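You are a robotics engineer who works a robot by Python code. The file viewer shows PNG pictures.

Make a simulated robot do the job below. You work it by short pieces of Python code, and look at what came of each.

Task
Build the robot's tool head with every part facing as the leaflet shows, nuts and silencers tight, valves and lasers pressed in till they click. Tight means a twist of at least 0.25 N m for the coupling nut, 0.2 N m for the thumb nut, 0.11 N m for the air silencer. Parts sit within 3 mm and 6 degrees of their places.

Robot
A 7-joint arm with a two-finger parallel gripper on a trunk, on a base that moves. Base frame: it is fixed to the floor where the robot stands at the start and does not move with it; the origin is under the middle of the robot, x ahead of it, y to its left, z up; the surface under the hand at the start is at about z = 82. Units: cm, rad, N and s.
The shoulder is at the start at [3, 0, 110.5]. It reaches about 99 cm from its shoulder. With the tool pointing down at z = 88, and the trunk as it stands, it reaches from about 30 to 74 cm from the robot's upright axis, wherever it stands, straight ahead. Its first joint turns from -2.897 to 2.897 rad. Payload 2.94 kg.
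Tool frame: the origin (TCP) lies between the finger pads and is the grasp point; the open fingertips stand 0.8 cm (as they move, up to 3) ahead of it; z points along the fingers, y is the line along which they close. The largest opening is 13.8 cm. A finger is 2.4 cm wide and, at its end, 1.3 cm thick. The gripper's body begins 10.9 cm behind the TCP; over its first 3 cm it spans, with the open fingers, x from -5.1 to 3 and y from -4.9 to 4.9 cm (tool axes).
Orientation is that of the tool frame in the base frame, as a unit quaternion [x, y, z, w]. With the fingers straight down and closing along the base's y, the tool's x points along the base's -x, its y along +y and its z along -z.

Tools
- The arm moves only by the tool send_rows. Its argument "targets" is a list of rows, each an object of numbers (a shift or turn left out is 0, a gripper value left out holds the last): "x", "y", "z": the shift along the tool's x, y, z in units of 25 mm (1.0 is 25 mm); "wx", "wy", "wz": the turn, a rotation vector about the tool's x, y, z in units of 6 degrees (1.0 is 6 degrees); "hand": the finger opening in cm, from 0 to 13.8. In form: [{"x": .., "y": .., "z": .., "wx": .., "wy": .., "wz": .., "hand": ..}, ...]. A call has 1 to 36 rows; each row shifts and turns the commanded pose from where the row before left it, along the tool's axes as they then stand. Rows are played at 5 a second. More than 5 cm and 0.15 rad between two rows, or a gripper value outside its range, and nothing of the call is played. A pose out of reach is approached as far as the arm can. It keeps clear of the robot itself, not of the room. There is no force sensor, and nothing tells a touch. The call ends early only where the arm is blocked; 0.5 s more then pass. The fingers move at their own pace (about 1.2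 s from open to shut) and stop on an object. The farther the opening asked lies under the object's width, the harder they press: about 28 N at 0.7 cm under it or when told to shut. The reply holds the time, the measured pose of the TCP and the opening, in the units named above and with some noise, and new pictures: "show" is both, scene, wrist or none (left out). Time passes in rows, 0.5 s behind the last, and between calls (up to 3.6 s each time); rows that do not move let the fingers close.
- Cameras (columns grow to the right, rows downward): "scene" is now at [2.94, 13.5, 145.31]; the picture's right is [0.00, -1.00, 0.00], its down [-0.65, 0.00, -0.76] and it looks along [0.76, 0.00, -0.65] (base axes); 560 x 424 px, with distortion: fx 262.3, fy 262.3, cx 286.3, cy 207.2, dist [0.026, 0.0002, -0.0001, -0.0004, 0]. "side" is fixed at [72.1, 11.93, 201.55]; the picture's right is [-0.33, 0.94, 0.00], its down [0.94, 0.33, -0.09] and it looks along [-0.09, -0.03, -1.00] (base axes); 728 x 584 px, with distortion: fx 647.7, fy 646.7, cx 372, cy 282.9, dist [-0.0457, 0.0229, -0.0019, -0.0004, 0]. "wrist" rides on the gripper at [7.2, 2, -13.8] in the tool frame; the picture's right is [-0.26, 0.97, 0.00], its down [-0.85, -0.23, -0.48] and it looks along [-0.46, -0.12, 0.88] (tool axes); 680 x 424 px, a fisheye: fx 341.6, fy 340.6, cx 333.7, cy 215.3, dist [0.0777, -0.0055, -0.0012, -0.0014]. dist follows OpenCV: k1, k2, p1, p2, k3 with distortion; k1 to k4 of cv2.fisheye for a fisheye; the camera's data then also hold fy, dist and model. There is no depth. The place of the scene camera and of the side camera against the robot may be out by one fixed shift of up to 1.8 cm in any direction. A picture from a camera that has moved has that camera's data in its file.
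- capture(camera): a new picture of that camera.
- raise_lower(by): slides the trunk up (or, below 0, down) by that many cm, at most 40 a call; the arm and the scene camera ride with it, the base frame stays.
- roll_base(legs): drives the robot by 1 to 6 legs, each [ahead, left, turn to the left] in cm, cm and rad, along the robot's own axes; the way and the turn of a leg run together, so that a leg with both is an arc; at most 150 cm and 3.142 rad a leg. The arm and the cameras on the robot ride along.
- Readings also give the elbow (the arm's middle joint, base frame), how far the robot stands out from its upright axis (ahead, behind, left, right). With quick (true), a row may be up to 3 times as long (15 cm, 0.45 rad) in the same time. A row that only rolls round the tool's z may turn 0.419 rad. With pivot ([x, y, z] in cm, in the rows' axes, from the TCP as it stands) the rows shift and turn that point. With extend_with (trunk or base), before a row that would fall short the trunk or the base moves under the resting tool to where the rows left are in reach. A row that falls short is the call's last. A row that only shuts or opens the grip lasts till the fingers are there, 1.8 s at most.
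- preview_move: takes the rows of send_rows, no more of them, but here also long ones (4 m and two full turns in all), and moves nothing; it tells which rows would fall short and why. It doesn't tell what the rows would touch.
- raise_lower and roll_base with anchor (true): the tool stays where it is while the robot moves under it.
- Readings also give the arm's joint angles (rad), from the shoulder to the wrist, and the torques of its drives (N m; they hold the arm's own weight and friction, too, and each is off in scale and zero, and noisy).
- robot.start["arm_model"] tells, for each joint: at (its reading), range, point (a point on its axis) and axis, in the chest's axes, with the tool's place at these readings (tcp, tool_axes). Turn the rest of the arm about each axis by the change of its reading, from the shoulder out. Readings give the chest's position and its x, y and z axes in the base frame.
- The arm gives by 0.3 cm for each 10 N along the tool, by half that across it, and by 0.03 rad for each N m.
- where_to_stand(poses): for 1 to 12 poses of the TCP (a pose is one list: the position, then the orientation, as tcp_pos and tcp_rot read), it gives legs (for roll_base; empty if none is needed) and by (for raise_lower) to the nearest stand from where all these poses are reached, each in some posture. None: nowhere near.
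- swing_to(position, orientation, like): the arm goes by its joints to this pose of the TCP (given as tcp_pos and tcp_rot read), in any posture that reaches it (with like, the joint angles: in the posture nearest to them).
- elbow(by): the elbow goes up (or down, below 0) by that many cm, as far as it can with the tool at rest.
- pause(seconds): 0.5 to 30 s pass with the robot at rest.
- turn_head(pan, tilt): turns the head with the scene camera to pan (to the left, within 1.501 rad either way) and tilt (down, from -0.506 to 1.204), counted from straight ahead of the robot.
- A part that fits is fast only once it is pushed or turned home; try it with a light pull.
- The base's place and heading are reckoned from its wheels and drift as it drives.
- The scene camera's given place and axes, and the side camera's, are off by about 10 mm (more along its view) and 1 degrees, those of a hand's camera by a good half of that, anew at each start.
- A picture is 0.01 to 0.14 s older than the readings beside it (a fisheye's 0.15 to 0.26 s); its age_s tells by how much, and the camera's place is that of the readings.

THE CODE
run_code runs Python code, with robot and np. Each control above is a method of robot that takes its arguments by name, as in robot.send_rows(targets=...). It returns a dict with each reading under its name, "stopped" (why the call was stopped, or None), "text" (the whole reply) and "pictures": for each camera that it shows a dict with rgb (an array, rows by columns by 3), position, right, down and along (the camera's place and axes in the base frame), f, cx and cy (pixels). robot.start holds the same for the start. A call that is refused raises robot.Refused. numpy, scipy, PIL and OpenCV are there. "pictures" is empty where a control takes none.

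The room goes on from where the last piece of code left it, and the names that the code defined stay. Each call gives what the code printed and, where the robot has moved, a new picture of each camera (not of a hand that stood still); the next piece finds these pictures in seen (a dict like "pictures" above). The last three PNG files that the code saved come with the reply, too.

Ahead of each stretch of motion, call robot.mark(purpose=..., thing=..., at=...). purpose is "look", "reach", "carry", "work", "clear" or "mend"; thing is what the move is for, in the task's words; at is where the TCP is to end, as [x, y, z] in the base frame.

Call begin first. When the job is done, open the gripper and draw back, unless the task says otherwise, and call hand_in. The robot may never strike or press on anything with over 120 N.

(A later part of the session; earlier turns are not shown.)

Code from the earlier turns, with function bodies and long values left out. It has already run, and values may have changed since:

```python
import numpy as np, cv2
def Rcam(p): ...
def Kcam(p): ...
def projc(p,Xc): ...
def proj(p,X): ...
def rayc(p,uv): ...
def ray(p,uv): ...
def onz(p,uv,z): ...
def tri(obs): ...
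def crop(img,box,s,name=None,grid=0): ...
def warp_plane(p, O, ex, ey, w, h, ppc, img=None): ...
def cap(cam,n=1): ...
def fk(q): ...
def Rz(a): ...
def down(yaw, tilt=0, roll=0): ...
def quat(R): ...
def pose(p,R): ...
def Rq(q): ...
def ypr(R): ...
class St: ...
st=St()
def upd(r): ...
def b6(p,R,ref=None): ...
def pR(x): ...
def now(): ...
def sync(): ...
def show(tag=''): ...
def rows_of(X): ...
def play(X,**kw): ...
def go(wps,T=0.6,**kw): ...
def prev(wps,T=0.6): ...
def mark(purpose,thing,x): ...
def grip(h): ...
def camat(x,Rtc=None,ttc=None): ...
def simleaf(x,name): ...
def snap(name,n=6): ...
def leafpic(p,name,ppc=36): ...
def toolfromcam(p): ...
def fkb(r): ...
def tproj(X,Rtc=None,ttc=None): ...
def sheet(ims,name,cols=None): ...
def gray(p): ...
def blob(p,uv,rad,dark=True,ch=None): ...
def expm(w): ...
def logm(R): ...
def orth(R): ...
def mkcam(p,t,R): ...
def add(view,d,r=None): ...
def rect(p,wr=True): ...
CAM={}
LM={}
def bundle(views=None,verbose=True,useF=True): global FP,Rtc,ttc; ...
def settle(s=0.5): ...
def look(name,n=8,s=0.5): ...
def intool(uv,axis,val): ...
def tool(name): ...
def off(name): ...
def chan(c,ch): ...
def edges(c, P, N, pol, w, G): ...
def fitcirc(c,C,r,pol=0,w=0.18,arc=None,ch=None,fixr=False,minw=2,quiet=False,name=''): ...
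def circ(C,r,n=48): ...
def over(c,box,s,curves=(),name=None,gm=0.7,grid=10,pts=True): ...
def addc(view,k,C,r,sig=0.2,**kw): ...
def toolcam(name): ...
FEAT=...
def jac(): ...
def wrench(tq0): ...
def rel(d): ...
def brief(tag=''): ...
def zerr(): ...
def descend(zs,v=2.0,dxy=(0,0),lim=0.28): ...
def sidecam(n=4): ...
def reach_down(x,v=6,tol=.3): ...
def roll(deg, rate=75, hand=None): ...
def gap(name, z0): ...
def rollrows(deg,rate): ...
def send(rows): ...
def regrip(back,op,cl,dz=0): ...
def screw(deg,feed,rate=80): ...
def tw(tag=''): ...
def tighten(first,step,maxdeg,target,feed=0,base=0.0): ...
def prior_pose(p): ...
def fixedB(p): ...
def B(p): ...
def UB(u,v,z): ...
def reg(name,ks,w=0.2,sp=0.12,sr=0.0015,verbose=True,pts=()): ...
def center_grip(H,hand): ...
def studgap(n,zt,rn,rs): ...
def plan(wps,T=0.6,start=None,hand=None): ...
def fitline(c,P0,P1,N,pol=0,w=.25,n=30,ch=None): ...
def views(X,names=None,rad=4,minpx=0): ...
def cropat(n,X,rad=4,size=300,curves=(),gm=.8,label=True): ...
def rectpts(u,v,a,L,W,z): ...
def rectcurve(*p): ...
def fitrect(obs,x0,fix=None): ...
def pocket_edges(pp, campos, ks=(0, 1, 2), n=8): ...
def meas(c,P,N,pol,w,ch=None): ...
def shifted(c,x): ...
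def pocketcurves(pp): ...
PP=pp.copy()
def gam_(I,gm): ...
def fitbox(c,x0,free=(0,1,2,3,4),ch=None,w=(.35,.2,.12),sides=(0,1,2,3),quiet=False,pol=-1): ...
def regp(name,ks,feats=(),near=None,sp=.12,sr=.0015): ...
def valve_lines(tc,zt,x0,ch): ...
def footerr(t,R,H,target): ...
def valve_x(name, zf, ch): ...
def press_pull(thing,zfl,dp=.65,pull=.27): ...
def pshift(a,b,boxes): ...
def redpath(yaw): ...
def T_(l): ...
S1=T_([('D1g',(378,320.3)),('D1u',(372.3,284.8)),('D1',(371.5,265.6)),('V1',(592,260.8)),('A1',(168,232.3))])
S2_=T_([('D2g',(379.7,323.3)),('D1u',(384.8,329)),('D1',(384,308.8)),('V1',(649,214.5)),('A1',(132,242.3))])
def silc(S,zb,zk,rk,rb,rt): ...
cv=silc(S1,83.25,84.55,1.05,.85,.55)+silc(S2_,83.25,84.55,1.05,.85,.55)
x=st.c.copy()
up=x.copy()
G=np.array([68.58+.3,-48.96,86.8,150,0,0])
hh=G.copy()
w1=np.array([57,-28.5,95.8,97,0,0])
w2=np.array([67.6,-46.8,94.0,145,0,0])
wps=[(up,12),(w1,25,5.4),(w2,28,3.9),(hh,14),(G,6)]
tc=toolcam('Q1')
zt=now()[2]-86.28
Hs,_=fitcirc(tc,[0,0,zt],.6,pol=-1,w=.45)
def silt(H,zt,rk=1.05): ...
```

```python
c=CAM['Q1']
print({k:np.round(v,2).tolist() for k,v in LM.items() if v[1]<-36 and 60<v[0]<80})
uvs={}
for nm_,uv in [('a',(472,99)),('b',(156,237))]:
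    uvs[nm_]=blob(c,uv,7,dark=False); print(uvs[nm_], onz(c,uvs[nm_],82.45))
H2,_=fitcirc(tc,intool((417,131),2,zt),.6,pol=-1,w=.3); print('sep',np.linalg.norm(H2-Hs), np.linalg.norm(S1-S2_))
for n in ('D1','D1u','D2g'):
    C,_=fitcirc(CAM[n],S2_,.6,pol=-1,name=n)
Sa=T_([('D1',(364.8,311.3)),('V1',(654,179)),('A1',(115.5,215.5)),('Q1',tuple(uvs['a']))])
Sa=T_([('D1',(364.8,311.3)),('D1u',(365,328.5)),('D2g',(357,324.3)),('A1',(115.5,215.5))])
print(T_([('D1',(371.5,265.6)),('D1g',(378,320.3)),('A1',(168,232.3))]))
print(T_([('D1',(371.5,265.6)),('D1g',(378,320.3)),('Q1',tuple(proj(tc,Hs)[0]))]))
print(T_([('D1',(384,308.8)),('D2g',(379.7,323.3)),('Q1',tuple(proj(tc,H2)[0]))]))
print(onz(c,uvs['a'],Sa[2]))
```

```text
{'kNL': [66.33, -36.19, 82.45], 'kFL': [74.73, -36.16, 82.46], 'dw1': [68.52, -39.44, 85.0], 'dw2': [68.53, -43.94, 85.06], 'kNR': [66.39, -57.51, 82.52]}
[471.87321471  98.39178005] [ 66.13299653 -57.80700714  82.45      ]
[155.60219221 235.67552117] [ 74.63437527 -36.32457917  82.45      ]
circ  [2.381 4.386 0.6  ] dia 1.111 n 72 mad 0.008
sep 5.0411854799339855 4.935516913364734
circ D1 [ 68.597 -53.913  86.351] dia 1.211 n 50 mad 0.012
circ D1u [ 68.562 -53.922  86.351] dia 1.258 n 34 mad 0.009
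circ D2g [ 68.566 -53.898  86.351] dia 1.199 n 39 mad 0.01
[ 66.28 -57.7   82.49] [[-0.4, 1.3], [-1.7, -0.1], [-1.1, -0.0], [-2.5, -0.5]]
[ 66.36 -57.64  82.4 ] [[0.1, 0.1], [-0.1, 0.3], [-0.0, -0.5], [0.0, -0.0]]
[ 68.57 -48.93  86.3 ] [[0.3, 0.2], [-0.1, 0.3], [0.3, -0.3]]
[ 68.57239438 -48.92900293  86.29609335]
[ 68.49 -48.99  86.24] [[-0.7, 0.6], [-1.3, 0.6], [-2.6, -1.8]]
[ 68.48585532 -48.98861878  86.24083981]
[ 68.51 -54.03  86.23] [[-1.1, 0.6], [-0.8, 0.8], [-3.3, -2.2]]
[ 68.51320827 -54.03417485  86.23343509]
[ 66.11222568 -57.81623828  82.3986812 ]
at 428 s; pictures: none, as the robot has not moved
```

```python
d=down(*st.c[3:6])@np.array([-.13,.03,0]); x=rel(d+[0,0,-.14])
r=robot.send_rows(targets=rows_of(np.array([np.r_[st.c,st.h],np.r_[x,st.h]]))+[{'hand':1.1}]); upd(r); st.c=x; st.h=1.1
show('grip'); look('Qg',s=0)
tc=toolcam('Qg'); zt=.40
Hs,_=fitcirc(tc,[0,0,zt],.6,pol=-1,w=.3)
CAM['t']=tc; cropat('t',(0,0,zt+1.5),4.0,600,silt(Hs,zt)).save('a.png')
SL=np.array(FEAT['sL'][0]); SR=np.array(FEAT['sR'][0]); print(SL,SR,FEAT['sL'])
for yw in (220,235,250):
    tg=np.array([SL[0],SL[1],92.2,yw,0,0])
    wps=[(rel([0,0,3.5]),8),(np.array([68,-46,94,155,0,0]),16),(np.array([64.2,-21,95.5,yw-5,0,0]),25),(tg,8)]
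    prev(wps)
    prev(wps+[(tg-[0,0,0,380,0,0],8)])
```

```text
grip t 428.7 at [68.46, -49.23, 86.61, 149.61, 0.34, 0.04] err [-0.3, -0.31, -0.05, -0.39, 0.34, 0.04] w 2.19 stop None
   q [1.44, 1.38, 1.5, 1.84, -1.4, 1.46, -2.24] tq [0.7, -16.42, 8.79, -1.92, 0.11, -0.23, -0.02] chest z 110.62
circ  [-0.079 -0.028  0.4  ] dia 1.133 n 72 mad 0.011
[ 63.99 -19.26  87.36] [ 63.98 -24.86  87.36] ([63.99, -19.26, 87.36], 0.53, 1)
17 rows: every row is in reach
66 rows: every row is in reach
19 rows: every row is in reach
68 rows: every row is in reach
21 rows: would fall short: row 20 (row 20: joint 6, 7 at its end (1 is at the shoulder); short by 1.0 cm and 0.035 rad; another posture of the arm reaches the last pose; with extend_with the robot looks for a place from which the rows are in reach)
70 rows: every row is in reach
at 429 s; pictures: scene, wrist, side, a.png
```

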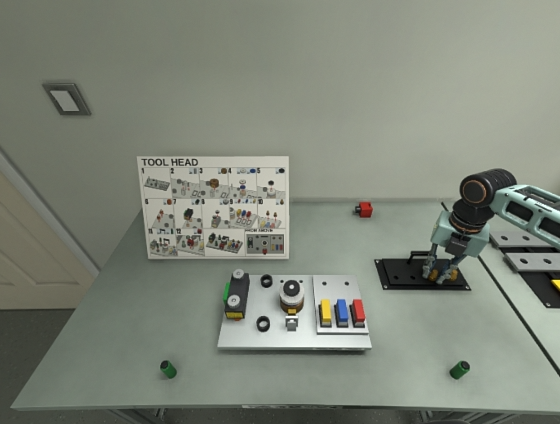

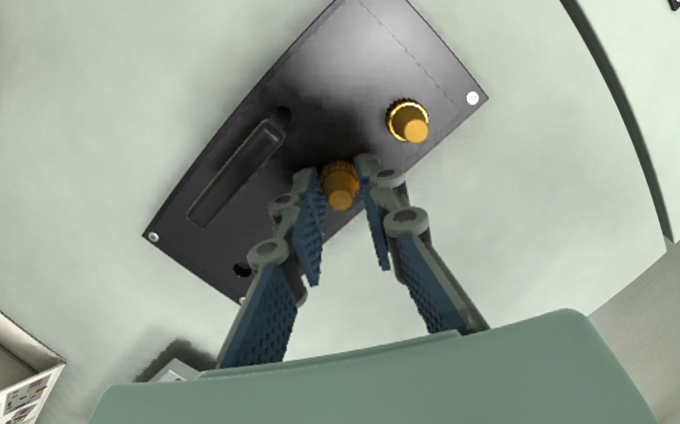

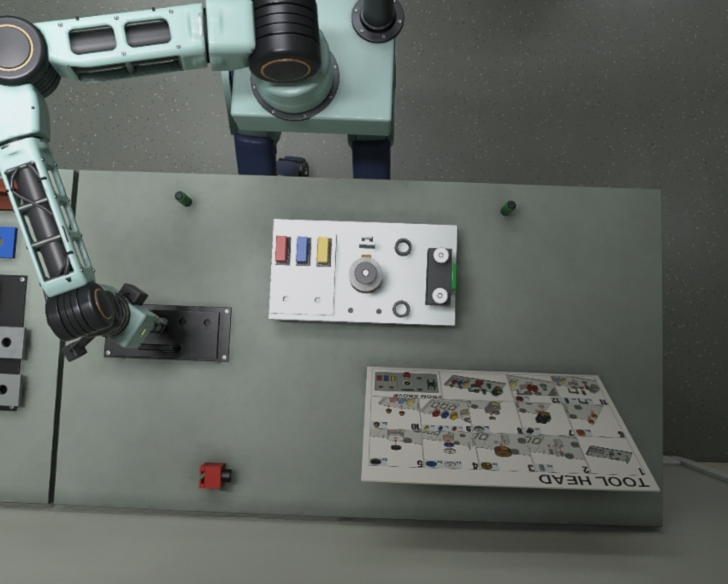

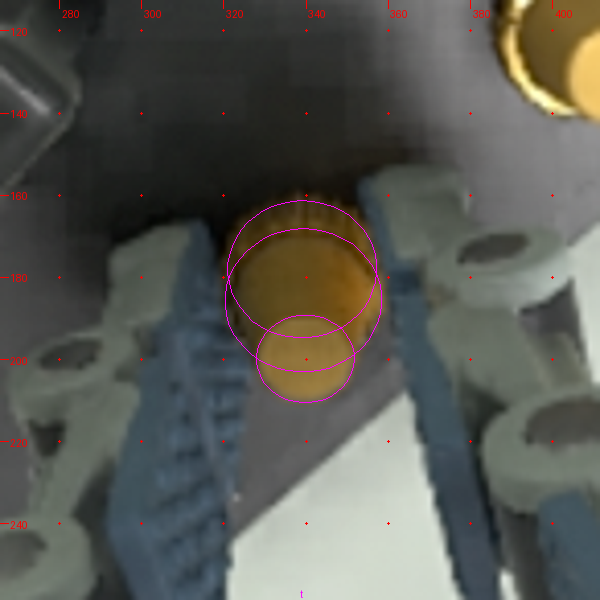

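```python
tg=np.array([SL[0]+.1,SL[1]-.05,92.2,222,0,0])
mark('carry','air silencer',np.r_[tg[:2],91.2])
wps=[(rel([0,0,3.5]),7),(np.array([68,-46,94,155,0,0]),16),(np.array([64.2,-21,95.5,217,0,0]),25),(tg,7)]
go(wps); show(); look('Qh')
tc=toolcam('Qh'); Hs,_=fitcirc(tc,[-.08,0,zt],.57,pol=0,w=.2)
cropat('Qh',(63.5,-19.3,87.5),7,800,[circ(FEAT[k][0],FEAT[k][1]) for k in ('sL','sR','hL','hR')]+pocketcurves(PP)).save('a.png')
```

```text
t 432.6 at [63.83, -19.29, 92.03, 221.62, 0.1, -0.06] err [-0.26, 0.02, -0.17, -0.38, 0.1, -0.06] w 2.19 stop None
   q [0.98, 1.31, 1.7, 2.2, -1.28, 1.52, -2.64] tq [0.87, -12.72, 7.86, -2.26, 0.11, -0.33, -0.07] chest z 110.45
circ  [-0.089 -0.038  0.4  ] dia 1.131 n 69 mad 0.01
at 433 s; pictures: scene, wrist, side, a.png
```

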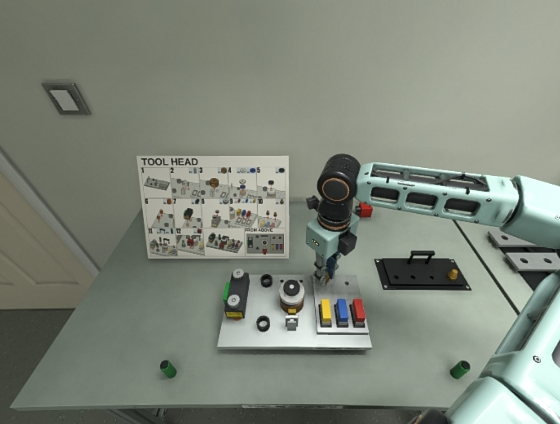

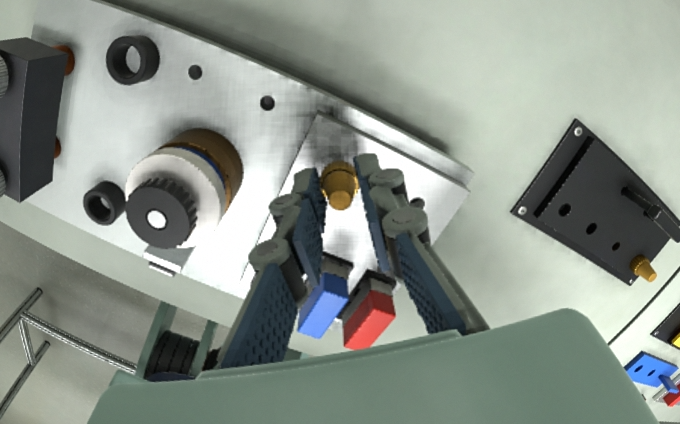

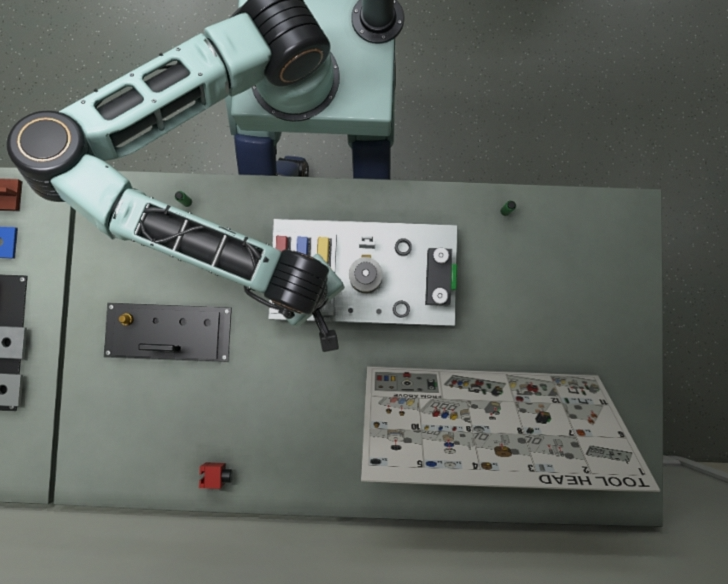

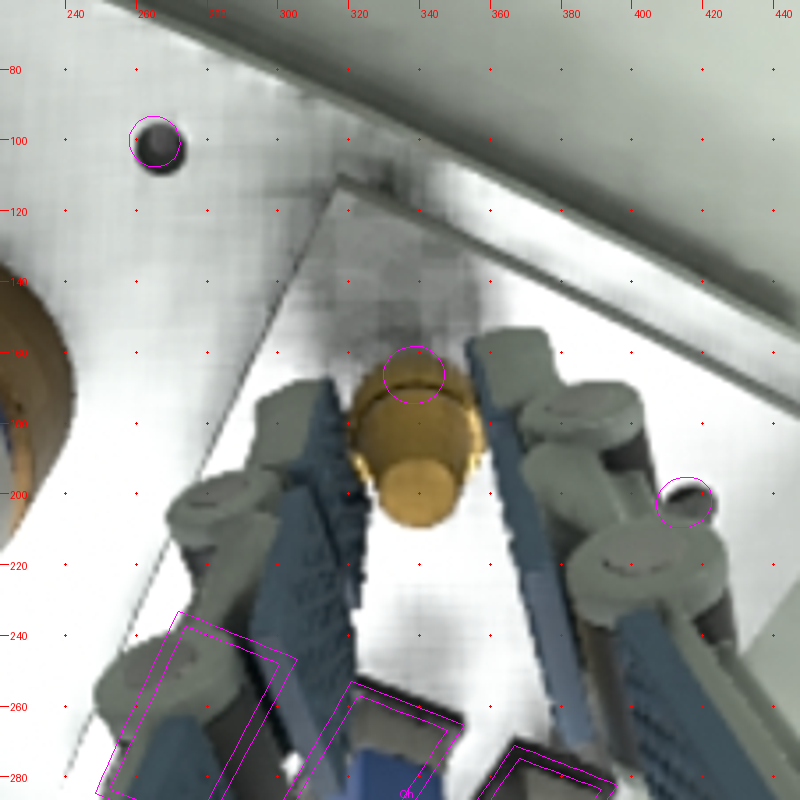

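```python
t,R=reg('Qh',['hL','hR','rF','kNL'],w=.25)
HS=np.array([-.08,-.02,3.3]); d=footerr(t,R,HS,SL[:2])
c=CAM['Qh']; print(fitcirc(c,SR,.53,pol=1,arc=[(-60,80)],fixr=True))
cropat('Qh',(63.5,-19.3,87.5),7,800,[circ(FEAT[k][0],FEAT[k][1]) for k in ('sL','sR','hL','hR')]+pocketcurves(PP)).save('a.png')
```

```text
reg Qh d [-0.04 -0.01  0.01] [ 0.1  -0.    0.02] res [[-0.0, -0.2], [0.3, 0.2], [-0.2, 0.0], [-0.1, -0.1]] dr [ 0.02  0.02 -0.05  0.02]
   tool [ 64.015 -19.17   92.046] [-138.15   -0.01   -0.13] off [  -0.07    0.14   -0.15 -360.15   -0.01   -0.13]
foot [ 63.938 -19.202  88.746] need [ 0.052 -0.058]
circ  [ 64.049 -24.861  87.36 ] dia 1.06 n 35 mad 0.006
(array([ 64.04943821, -24.86149107,  87.36      ]), 0.53)
at 433 s; pictures: a.png
```

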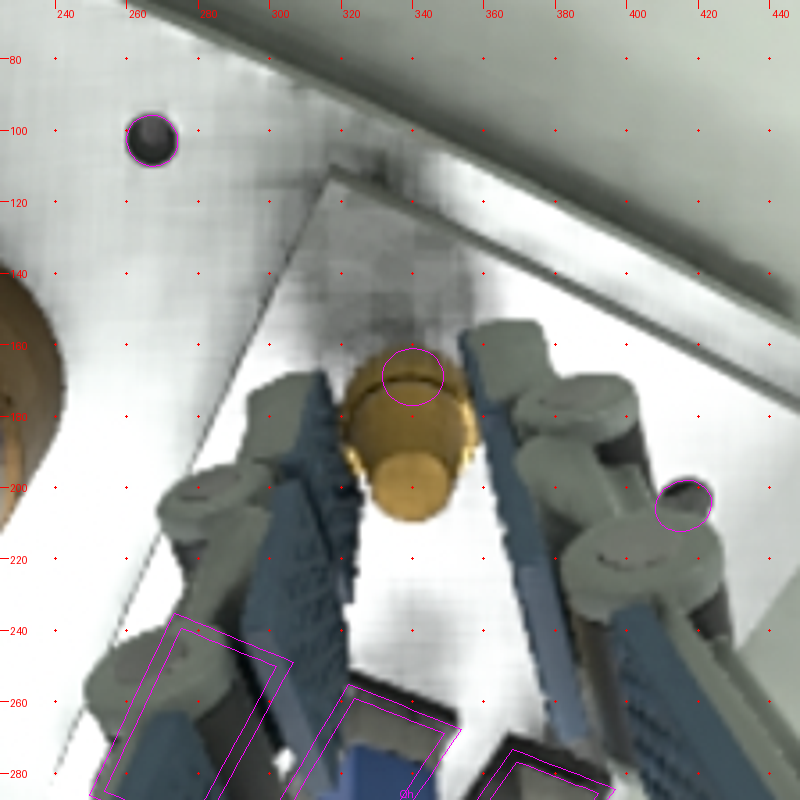

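```python
TQ0=st.tq.copy()
def stepdown(zs,name,regf,dxy=(0,0),Flim=5,v=1.5):
    for i,z in enumerate(zs):
        descend([z],v=v,dxy=dxy if i==0 else (0,0)); look(name,s=0); t,R=regf(name); print('   true z',t[2].round(3),'over cmd',(t[2]-st.c[2]).round(2),'xy',t[:2].round(3))
        if wrench(TQ0)[2]>Flim: break
    return t,R
t,R=stepdown([91.45,91.15,90.9],'Qk',lambda n:reg(n,['hL','hR','rF','kNL'],w=.25,verbose=False),dxy=(.09,-.05))
d=footerr(t,R,HS,SL[:2]); tc=toolcam('Qk'); Hs,_=fitcirc(tc,[-.08,0,zt],.57,pol=0,w=.2)
```

```text
z91.45 at [63.93, -19.51, 91.36, 221.62] err [-0.25, -0.15, -0.09, -0.38, 0.1, -0.06] w 2.19 F [0.8, 0.0, 0.4, -0.2, 0.3, -0.1] tq7 -0.06 
   true z 91.425 over cmd -0.02 xy [ 64.119 -19.263]
z91.15 at [63.77, -19.48, 90.99, 221.68] err [-0.41, -0.12, -0.16, -0.32, 0.3, -0.17] w 2.19 F [-3.7, -3.5, -2.5, 0.5, -0.2, 0.1] tq7 -0.02 
   true z 91.18 over cmd 0.03 xy [ 64.095 -19.239]
z90.9 at [63.76, -19.47, 90.99, 221.68] err [-0.42, -0.11, 0.09, -0.32, 0.2, -0.11] w 2.19 F [-1.8, -2.8, 5.5, -0.1, 0.3, -0.0] tq7 -0.08 
   true z 90.993 over cmd 0.09 xy [ 64.03  -19.274]
foot [ 63.943 -19.313  87.693] need [0.047 0.053]
circ  [-0.097 -0.039  0.4  ] dia 1.122 n 63 mad 0.011
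at 436 s; pictures: scene, wrist, side
```

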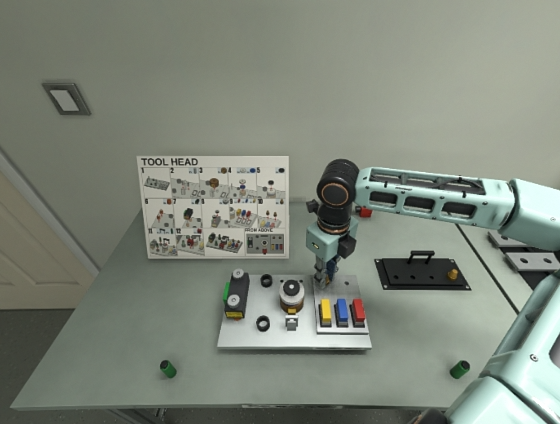

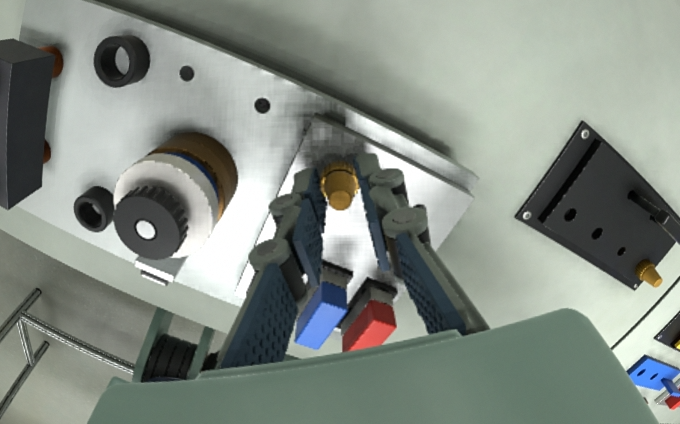

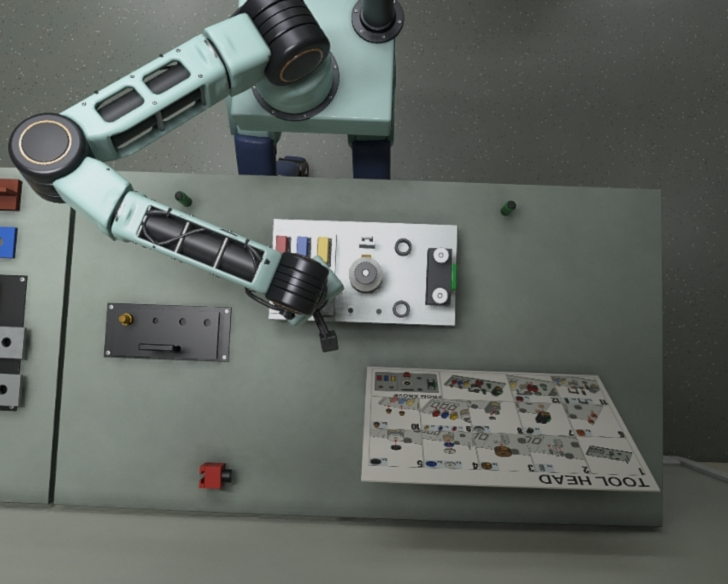

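```python
mark('work','air silencer',np.r_[st.c[:2],90.7])
prev([(rel([0,0,0,-360]),5)])
tighten(360,360,360,.2,feed=.12)
look('Ql',s=0)
cropat('Ql',(63.5,-19.3,87.5),7,800,[circ(FEAT[k][0],FEAT[k][1]) for k in ('sL','sR','hL','hR')]).save('a.png')
t,R=reg('Ql',['hL','hR','rF','kNL'],w=.25); brief(); print(st.q)
tc=toolcam('Ql'); Hs,_=fitcirc(tc,[-.08,0,zt],.57,pol=0,w=.2)
```

```text
50 rows: every row is in reach
360 at [63.86, -19.46, 90.87, -137.97] err [-0.32, -0.1, 0.09, 0.03, -0.06, -0.1] w 2.19 q7 2.885 tq7 0.01
reg Ql d [ 0.09  0.04 -0.14] [ 0.33 -0.03  0.4 ] res [[-3.9, -478.6], [1.2, 0.3], [0.1, 0.7], [-0.1, -0.4]] dr [193.1   -0.07  -0.15   0.  ]
   tool [ 64.132 -19.205  90.736] [-137.34   -0.26   -0.32] off [-0.05  0.15 -0.04  0.66 -0.26 -0.32]
 at [63.86, -19.46, 90.87, -137.97] err [-0.32, -0.1, 0.09, 0.03, -0.06, -0.1] w 2.19 F [-21.7, -1.6, 20.3, 4.1, -3.3, 1.5] tq7 0.01 
[ 0.504  0.37   0.721  2.213 -0.384  0.684  2.885]
circ  [-0.077 -0.037  0.4  ] dia 1.124 n 72 mad 0.009
at 441 s; pictures: scene, wrist, side, a.png
```

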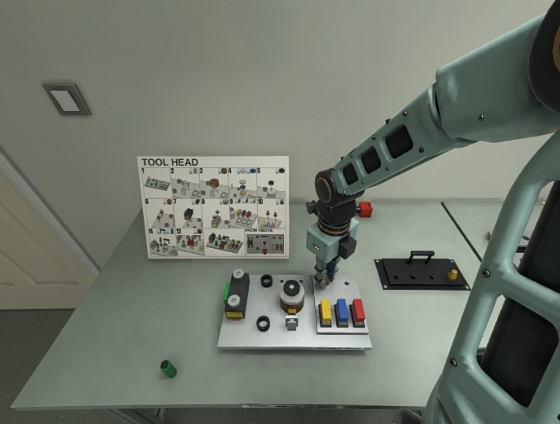

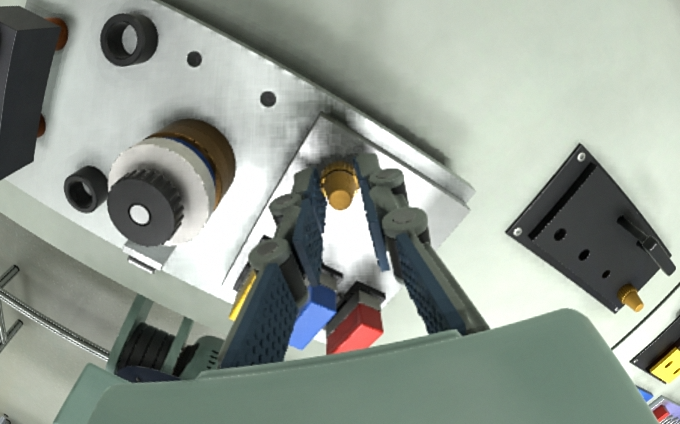

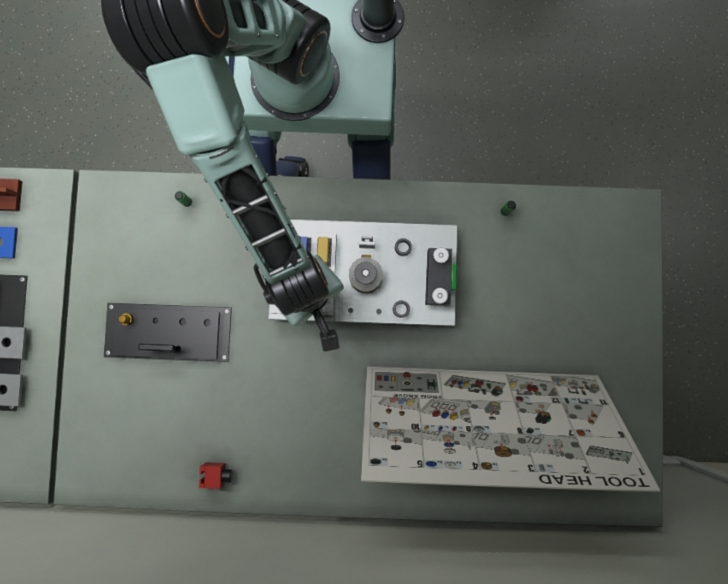

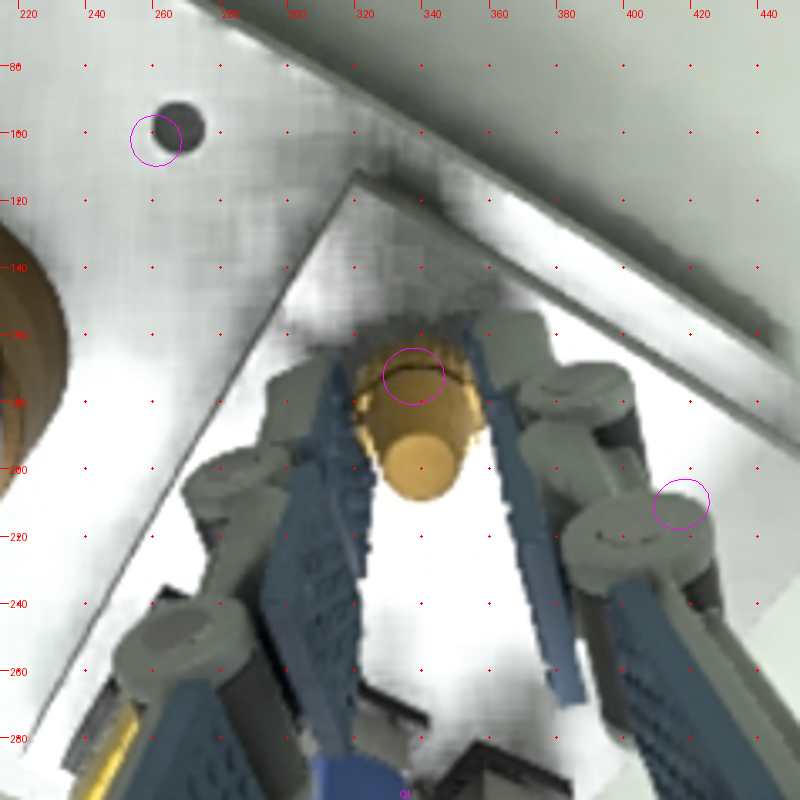

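```python
look('Ql',s=.5); tw()
t,R=reg('Ql',['hL','hR','rF','kNL'],w=.25)
def siltip(n,t,R,P):
    # height of the silencer's tip, taking it to stand on the port's axis
    c=CAM[n]; z0=t[2]-.4
    C,r=fitcirc(c,[P[0],P[1],z0],.565,pol=0,w=.25,quiet=True); e=C-np.array(c['position']); e/=-e[2]
    k=((np.array(P[:2])-C[:2])@e[:2])/(e[:2]@e[:2]); print(n,'tip z',round(z0-k,3),'side',np.round(C[:2]+k*e[:2]-P[:2],3),'dia',round(2*r,3)); return z0-k
siltip('Ql',t,R,SL); siltip('Qk',*tool('Qk'),SL)
tc=toolcam('Ql'); Hs,_=fitcirc(tc,[-.08,0,zt],.57,pol=0,w=.2)
```

```text
at [63.86, -19.46, 90.87, -137.97] err [-0.32, -0.1, 0.09, 0.03, -0.06, -0.1] w 2.19 q7 2.885 tq7 0.0
reg Ql d [-0.01 -0.04 -0.01] [ 0.07 -0.    0.02] res [[-0.1, -0.1], [0.2, 0.2], [-0.1, 0.0], [-0.1, -0.1]] dr [ 0.02  0.02 -0.05  0.01]
   tool [ 64.024 -19.288  90.867] [-137.73   -0.06   -0.16] off [-0.16  0.07  0.09  0.27 -0.06 -0.16]
Ql tip z 90.61 side [ 0.01  -0.018] dia 1.123
Qk tip z 90.745 side [ 0.008 -0.015] dia 1.125
circ  [-0.08  -0.041  0.4  ] dia 1.122 n 72 mad 0.009
at 442 s; pictures: scene, wrist, side
```

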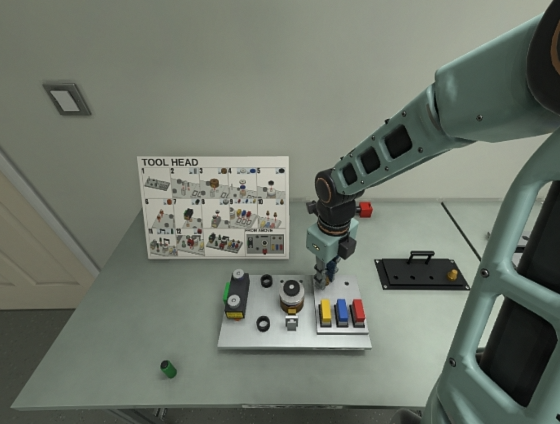

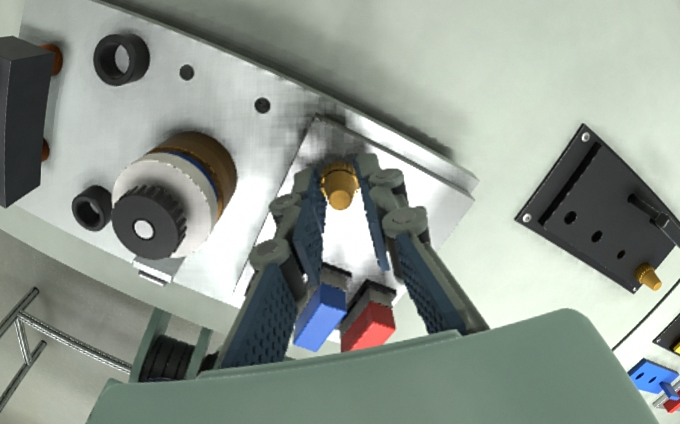

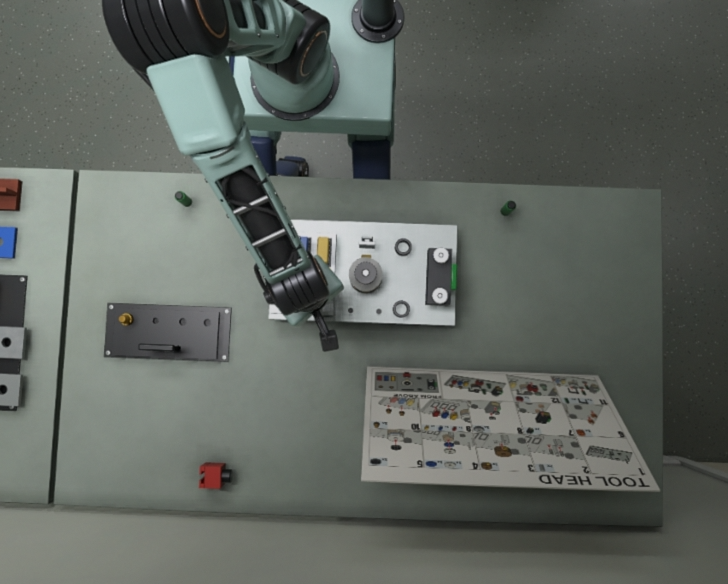

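```python
regrip(358,3.5,1.1,dz=.0); tw('regrip')
tighten(354,354,354,.2,feed=.1)
look('Qm',s=.5); tw(); t,R=reg('Qm',['hL','hR','rF','kNL'],w=.25); siltip('Qm',t,R,SL)
```

```text
regrip at [63.95, -19.48, 90.58, 220.09] err [-0.23, -0.12, -0.2, 0.09, -0.01, -0.26] w 2.19 q7 -2.627 tq7 -0.04
354 at [63.91, -19.39, 90.57, -134.27] err [-0.27, -0.03, -0.11, -0.27, -0.02, -0.26] w 2.19 q7 2.841 tq7 -0.14
 at [63.91, -19.39, 90.57, -134.27] err [-0.27, -0.03, -0.11, -0.27, -0.02, -0.26] w 2.19 q7 2.841 tq7 -0.09
reg Qm d [ 0.01 -0.02 -0.02] [ 0.06  0.   -0.02] res [[-0.2, -0.2], [0.2, 0.2], [0.0, 0.0], [-0.1, -0.1]] dr [ 0.02  0.02 -0.06  0.  ]
   tool [ 64.077 -19.246  90.479] [-134.14   -0.06   -0.22] off [-0.1   0.11 -0.2  -0.14 -0.06 -0.22]
Qm tip z 90.462 side [ 0.019 -0.03 ] dia 1.153
at 453 s; pictures: scene, wrist, side
```

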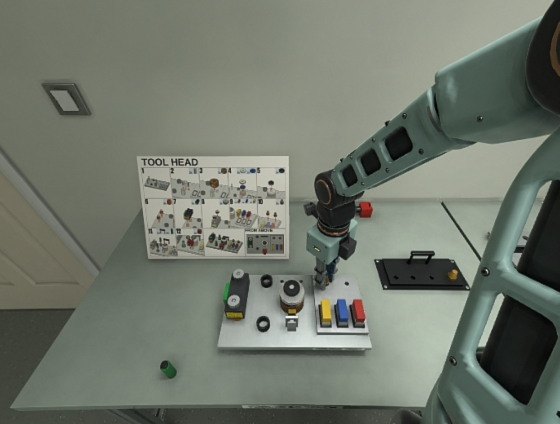

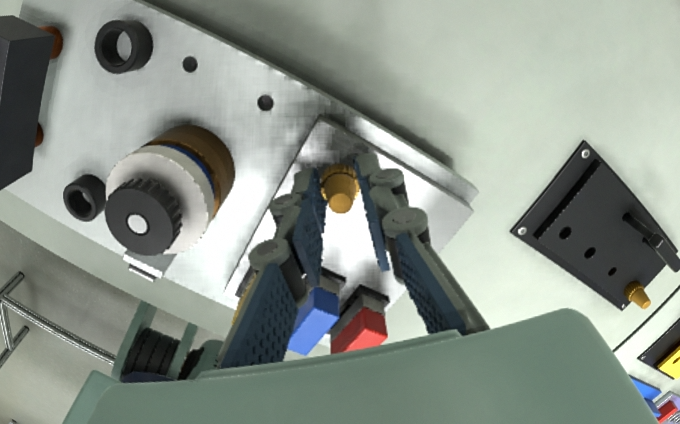

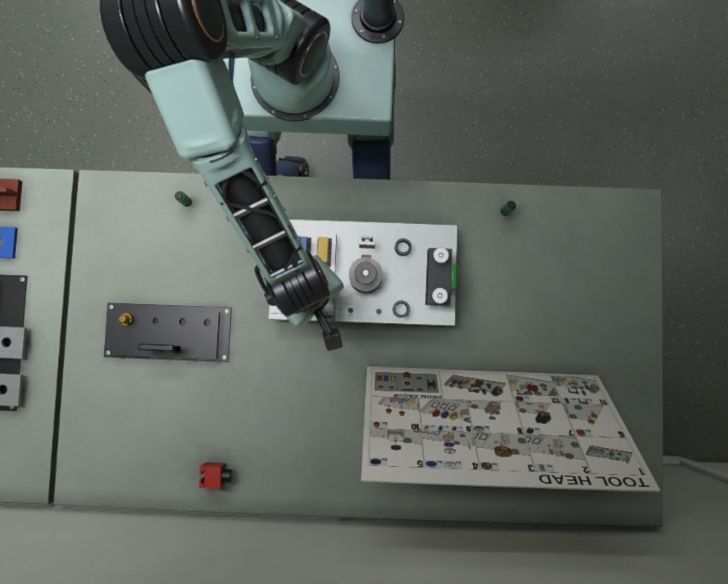

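```python
regrip(354,3.5,1.1,dz=.27); tw('regrip')
tot=tighten(170,46,354,.19,feed=.05,base=-.04); print(tot)
look('Qn',s=.5); tw()
if st.c[3]<-110: t,R=reg('Qn',['hL','hR','rF','kNL'],w=.25); siltip('Qn',t,R,SL)
```

```text
regrip at [63.78, -19.5, 91.0, 220.09] err [-0.4, -0.14, 0.05, 0.09, 0.05, -0.16] w 2.19 q7 -2.625 tq7 -0.09
170 at [63.87, -19.61, 90.91, 49.44] err [-0.31, -0.25, 0.01, -0.56, 0.16, 0.03] w 2.19 q7 0.154 tq7 -0.01
216 at [63.88, -19.61, 90.89, 3.57] err [-0.3, -0.25, -0.01, -0.43, 0.11, -0.02] w 2.19 q7 0.84 tq7 0.0
262 at [63.87, -19.62, 90.88, -42.12] err [-0.31, -0.26, -0.02, -0.12, -0.0, 0.0] w 2.19 q7 1.496 tq7 -0.08
308 at [63.87, -19.63, 90.86, -88.34] err [-0.31, -0.27, -0.04, -0.34, -0.19, -0.13] w 2.19 q7 2.147 tq7 0.01
354 at [63.89, -19.45, 90.9, -133.96] err [-0.29, -0.09, -0.0, 0.04, -0.0, 0.0] w 2.19 q7 2.822 tq7 0.11
354
 at [63.89, -19.45, 90.9, -133.96] err [-0.29, -0.09, -0.0, 0.04, -0.0, 0.0] w 2.19 q7 2.824 tq7 0.09
reg Qn d [-0.06 -0.01 -0.07] [ 0.07  0.01 -0.03] res [[-0.0, -0.1], [0.1, 0.2], [-0.0, -0.1], [-0.1, -0.1]] dr [ 0.02  0.02 -0.06 -0.  ]
   tool [ 64.046 -19.257  90.836] [-133.85   -0.06   -0.04] off [-0.13  0.1  -0.06  0.15 -0.06 -0.04]
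Qn tip z 90.347 side [ 0.011 -0.017] dia 1.115
at 467 s; pictures: scene, wrist, side
```

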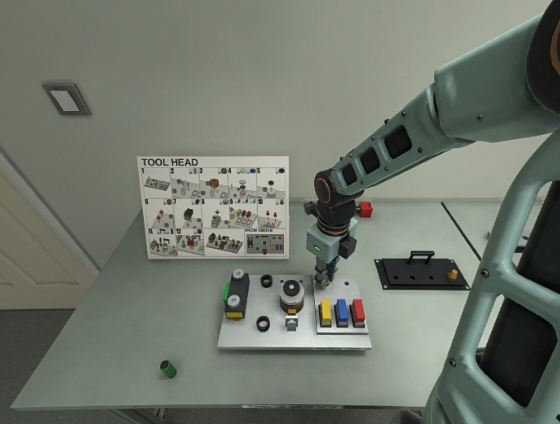

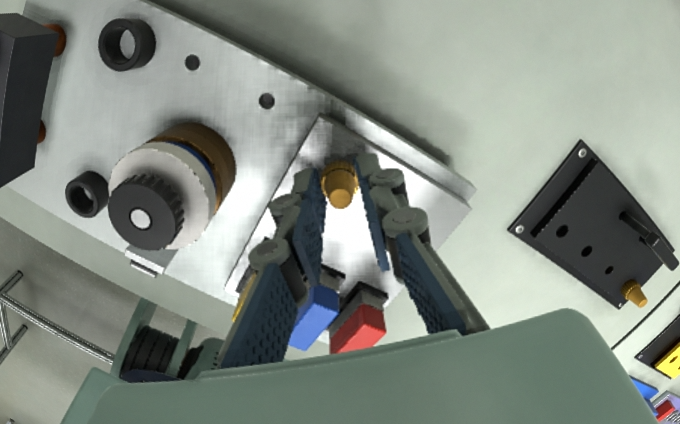

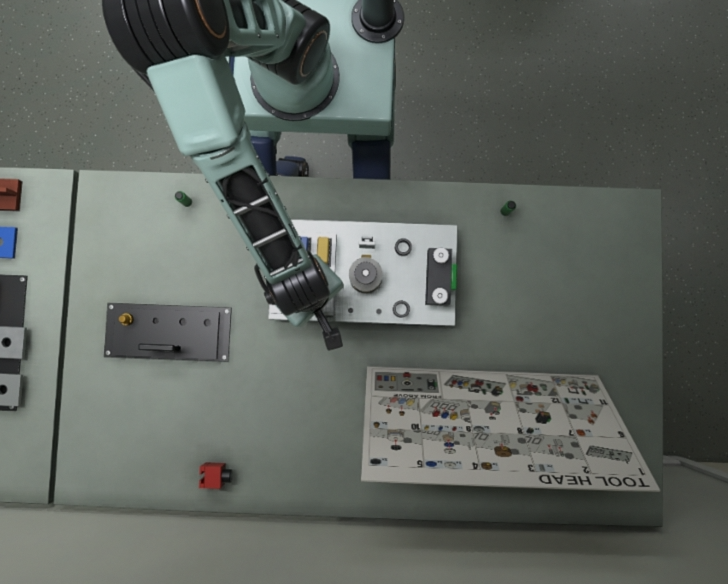

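```python
regrip(75,3.3,1.1,dz=-.05); tw('regrip')
tot=0
while tot<70:
    send(rollrows(14,50)); tot+=14; tw(str(tot))
    if st.tq[6]>=.17: break
look('Qo',s=0)
```

```text
regrip at [63.9, -19.42, 90.85, -58.99] err [-0.28, -0.06, -0.0, 0.01, 0.15, -0.07] w 2.19 q7 1.677 tq7 -0.02
14 at [63.91, -19.43, 90.79, -72.58] err [-0.27, -0.07, -0.06, 0.42, -0.3, -0.16] w 2.19 q7 1.874 tq7 0.29
at 471 s; pictures: scene, wrist, side
```

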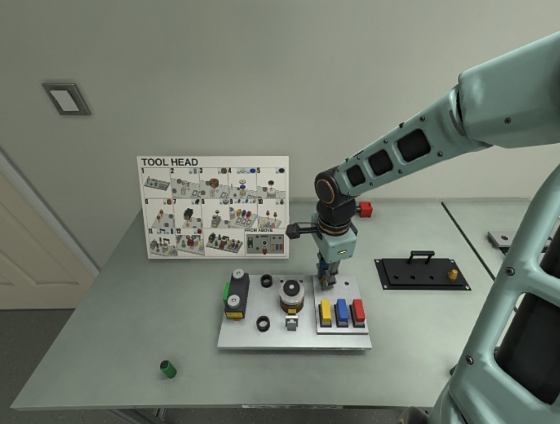

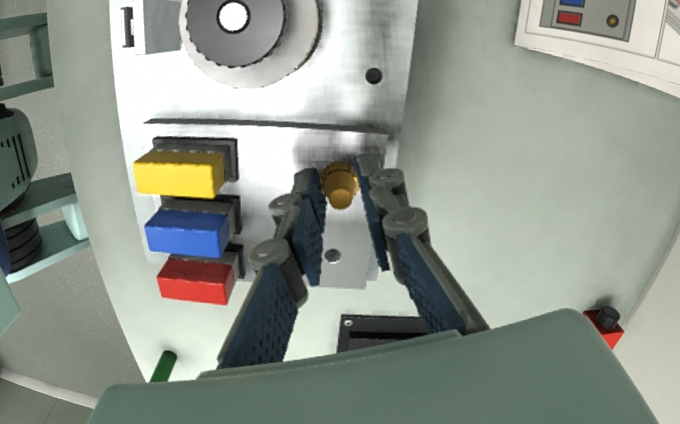

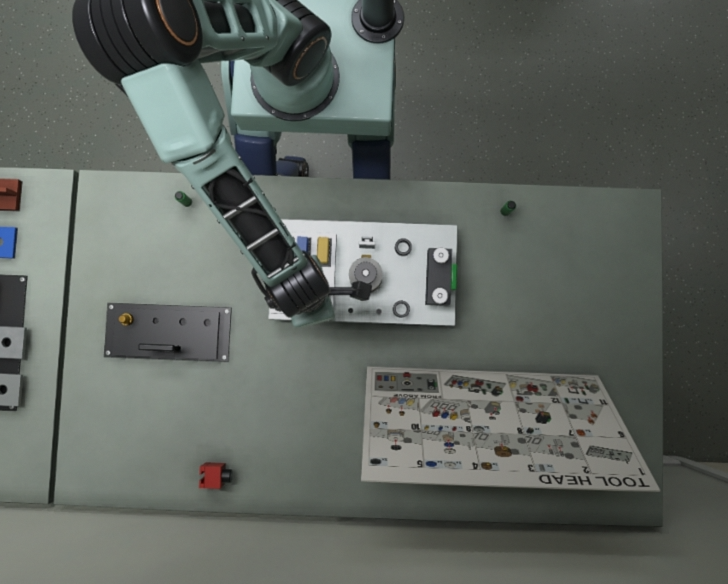

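```python
up=rel([0,0,3.6]); G=np.array([68.58+.3,-53.85,86.72,72,0,0]); hh=G.copy(); hh[2]=90.6
w1=np.array([64.5,-22.5,95.3,-60,0,0]); w2=np.array([68.4,-51.5,94.0,62,0,0])
wps=[(up,12),(w1,25,3.9),(w2,28,3.9),(hh,14),(G,6)]
prev(wps)
mark('clear','air silencer',up); grip(3.6)
mark('reach','air silencer',G)
go(wps); show(); look('Z1')
tc=toolcam('Z1'); zt=(now()[2]+st.c[2])/2-86.32
Hs,_=fitcirc(tc,[0,0,zt],.57,pol=-1,w=.45)
CAM['t']=tc; cropat('t',(0,0,zt+1.5),4.0,600,silt(Hs,zt,1.1)).save('a.png')
```

```text
27 rows: every row is in reach
 t 477.1 at [68.5, -53.9, 86.59, 71.81, -0.08, 0.24] err [-0.38, -0.05, -0.13, -0.19, -0.08, 0.24] w 3.82 stop None
   q [1.4, 1.09, 1.21, 1.73, -1.12, 1.18, -1.11] tq [0.44, -16.66, 7.5, -3.68, 0.08, -0.24, -0.03] chest z 110.56
circ  [0.142 0.039 0.345] dia 1.179 n 72 mad 0.006
at 478 s; pictures: scene, wrist, side, a.png
```

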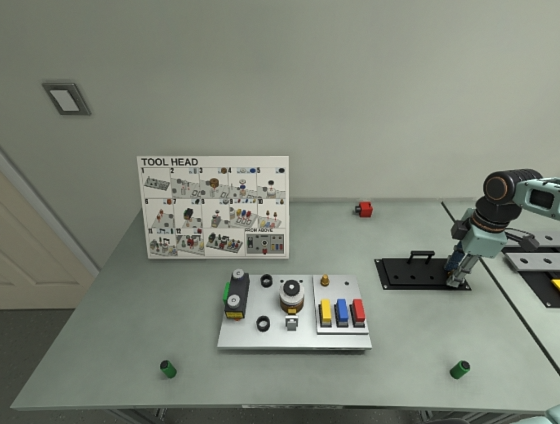

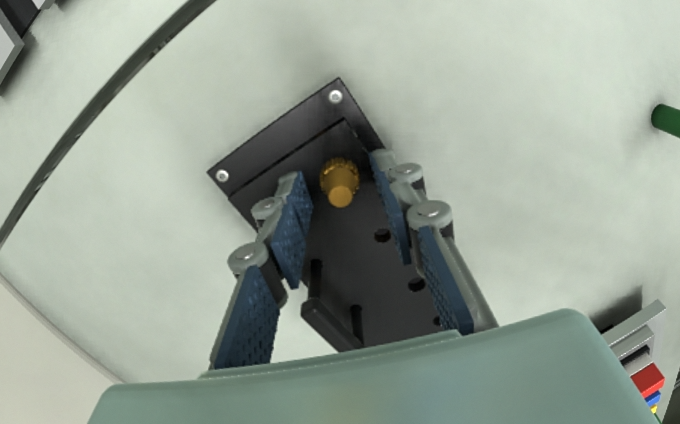

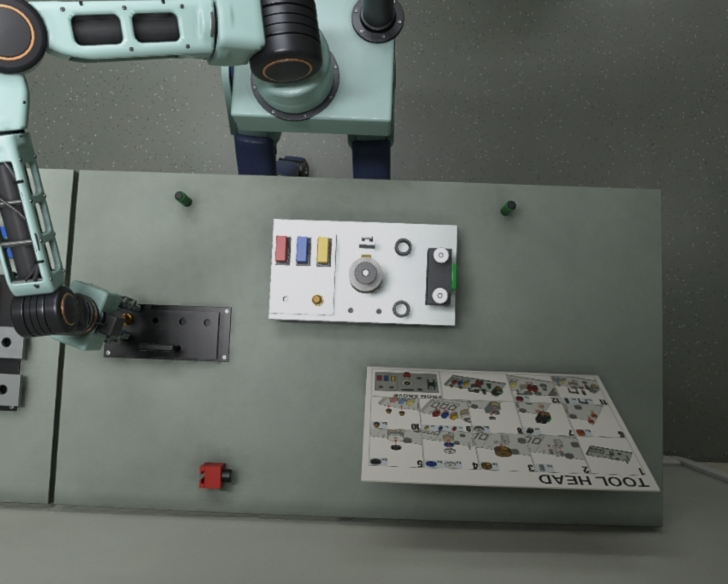

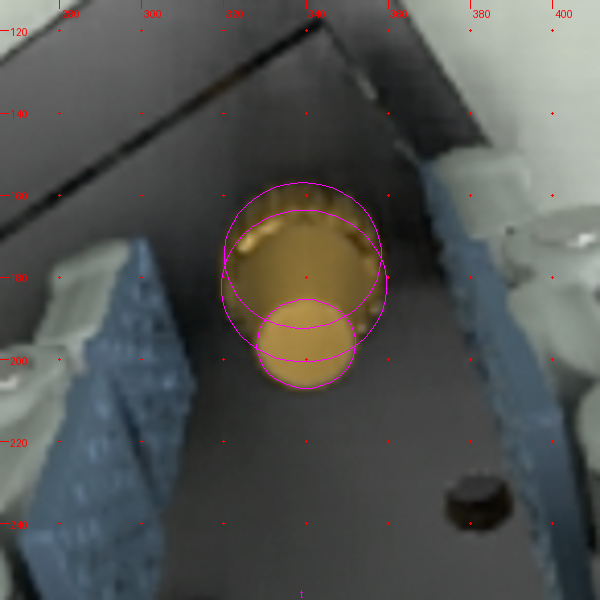

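```python
center_grip([.17,.03],1.1); show('grip'); look('Zg',s=0); assert 2.05<st.w<2.35
zt=.27; Hs,_=fitcirc(toolcam('Zg'),[0,0,zt],.57,pol=0,w=.3)
tg=np.array([SR[0]+.17,SR[1]-.08,92.0,222,0,0])
mark('carry','air silencer',np.r_[tg[:2],91.0])
wps=[(rel([0,0,3.5]),7),(np.array([68.2,-51,94,85,0,0]),16),(np.array([64.3,-26.3,95.3,214,0,0]),25),(tg,7)]
prev(wps); go(wps); show(); look('Zh')
tc=toolcam('Zh'); Hs,_=fitcirc(tc,Hs,.57,pol=0,w=.2)
t,R=reg('Zh',['hL','hR','rF','kNL'],w=.25); HS=np.array([Hs[0],Hs[1]+.02,3.3]); d=footerr(t,R,HS,SR[:2])
cropat('Zh',(63.5,-22,87.5),9,800,[circ(FEAT[k][0],FEAT[k][1]) for k in ('sL','sR','hL','hR')]+pocketcurves(PP)).save('a.png')
```

```text
grip t 478.5 at [68.42, -54.12, 86.61, 71.81, -0.08, 0.24] err [-0.38, -0.12, -0.11, -0.19, -0.08, 0.24] w 2.2 stop None
   q [1.4, 1.09, 1.21, 1.73, -1.12, 1.18, -1.11] tq [0.94, -17.1, 7.56, -3.93, 0.07, -0.2, -0.06] chest z 110.56
circ  [0.027 0.003 0.27 ] dia 1.17 n 72 mad 0.009
27 rows: every row is in reach
 t 484.4 at [63.9, -25.03, 92.0, 221.62, 0.3, -0.17] err [-0.25, -0.09, 0.0, -0.38, 0.3, -0.17] w 2.2 stop None
   q [1.15, 1.21, 1.65, 2.21, -1.23, 1.42, -2.82] tq [1.04, -12.71, 7.57, -2.7, 0.04, -0.35, -0.03] chest z 110.57
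circ  [ 0.021 -0.004  0.27 ] dia 1.131 n 72 mad 0.013
reg Zh d [-0.04  0.01 -0.05] [0.04 0.   0.  ] res [[-0.1, -0.1], [0.2, 0.2], [0.0, 0.0], [-0.1, -0.1]] dr [ 0.01  0.01 -0.06 -0.02]
   tool [ 64.101 -24.822  91.96 ] [-138.24    0.19   -0.22] off [  -0.05    0.12   -0.04 -360.24    0.19   -0.22]
foot [ 64.11  -24.818  88.66 ] need [-0.13  -0.042]
at 485 s; pictures: scene, wrist, side, a.png
```

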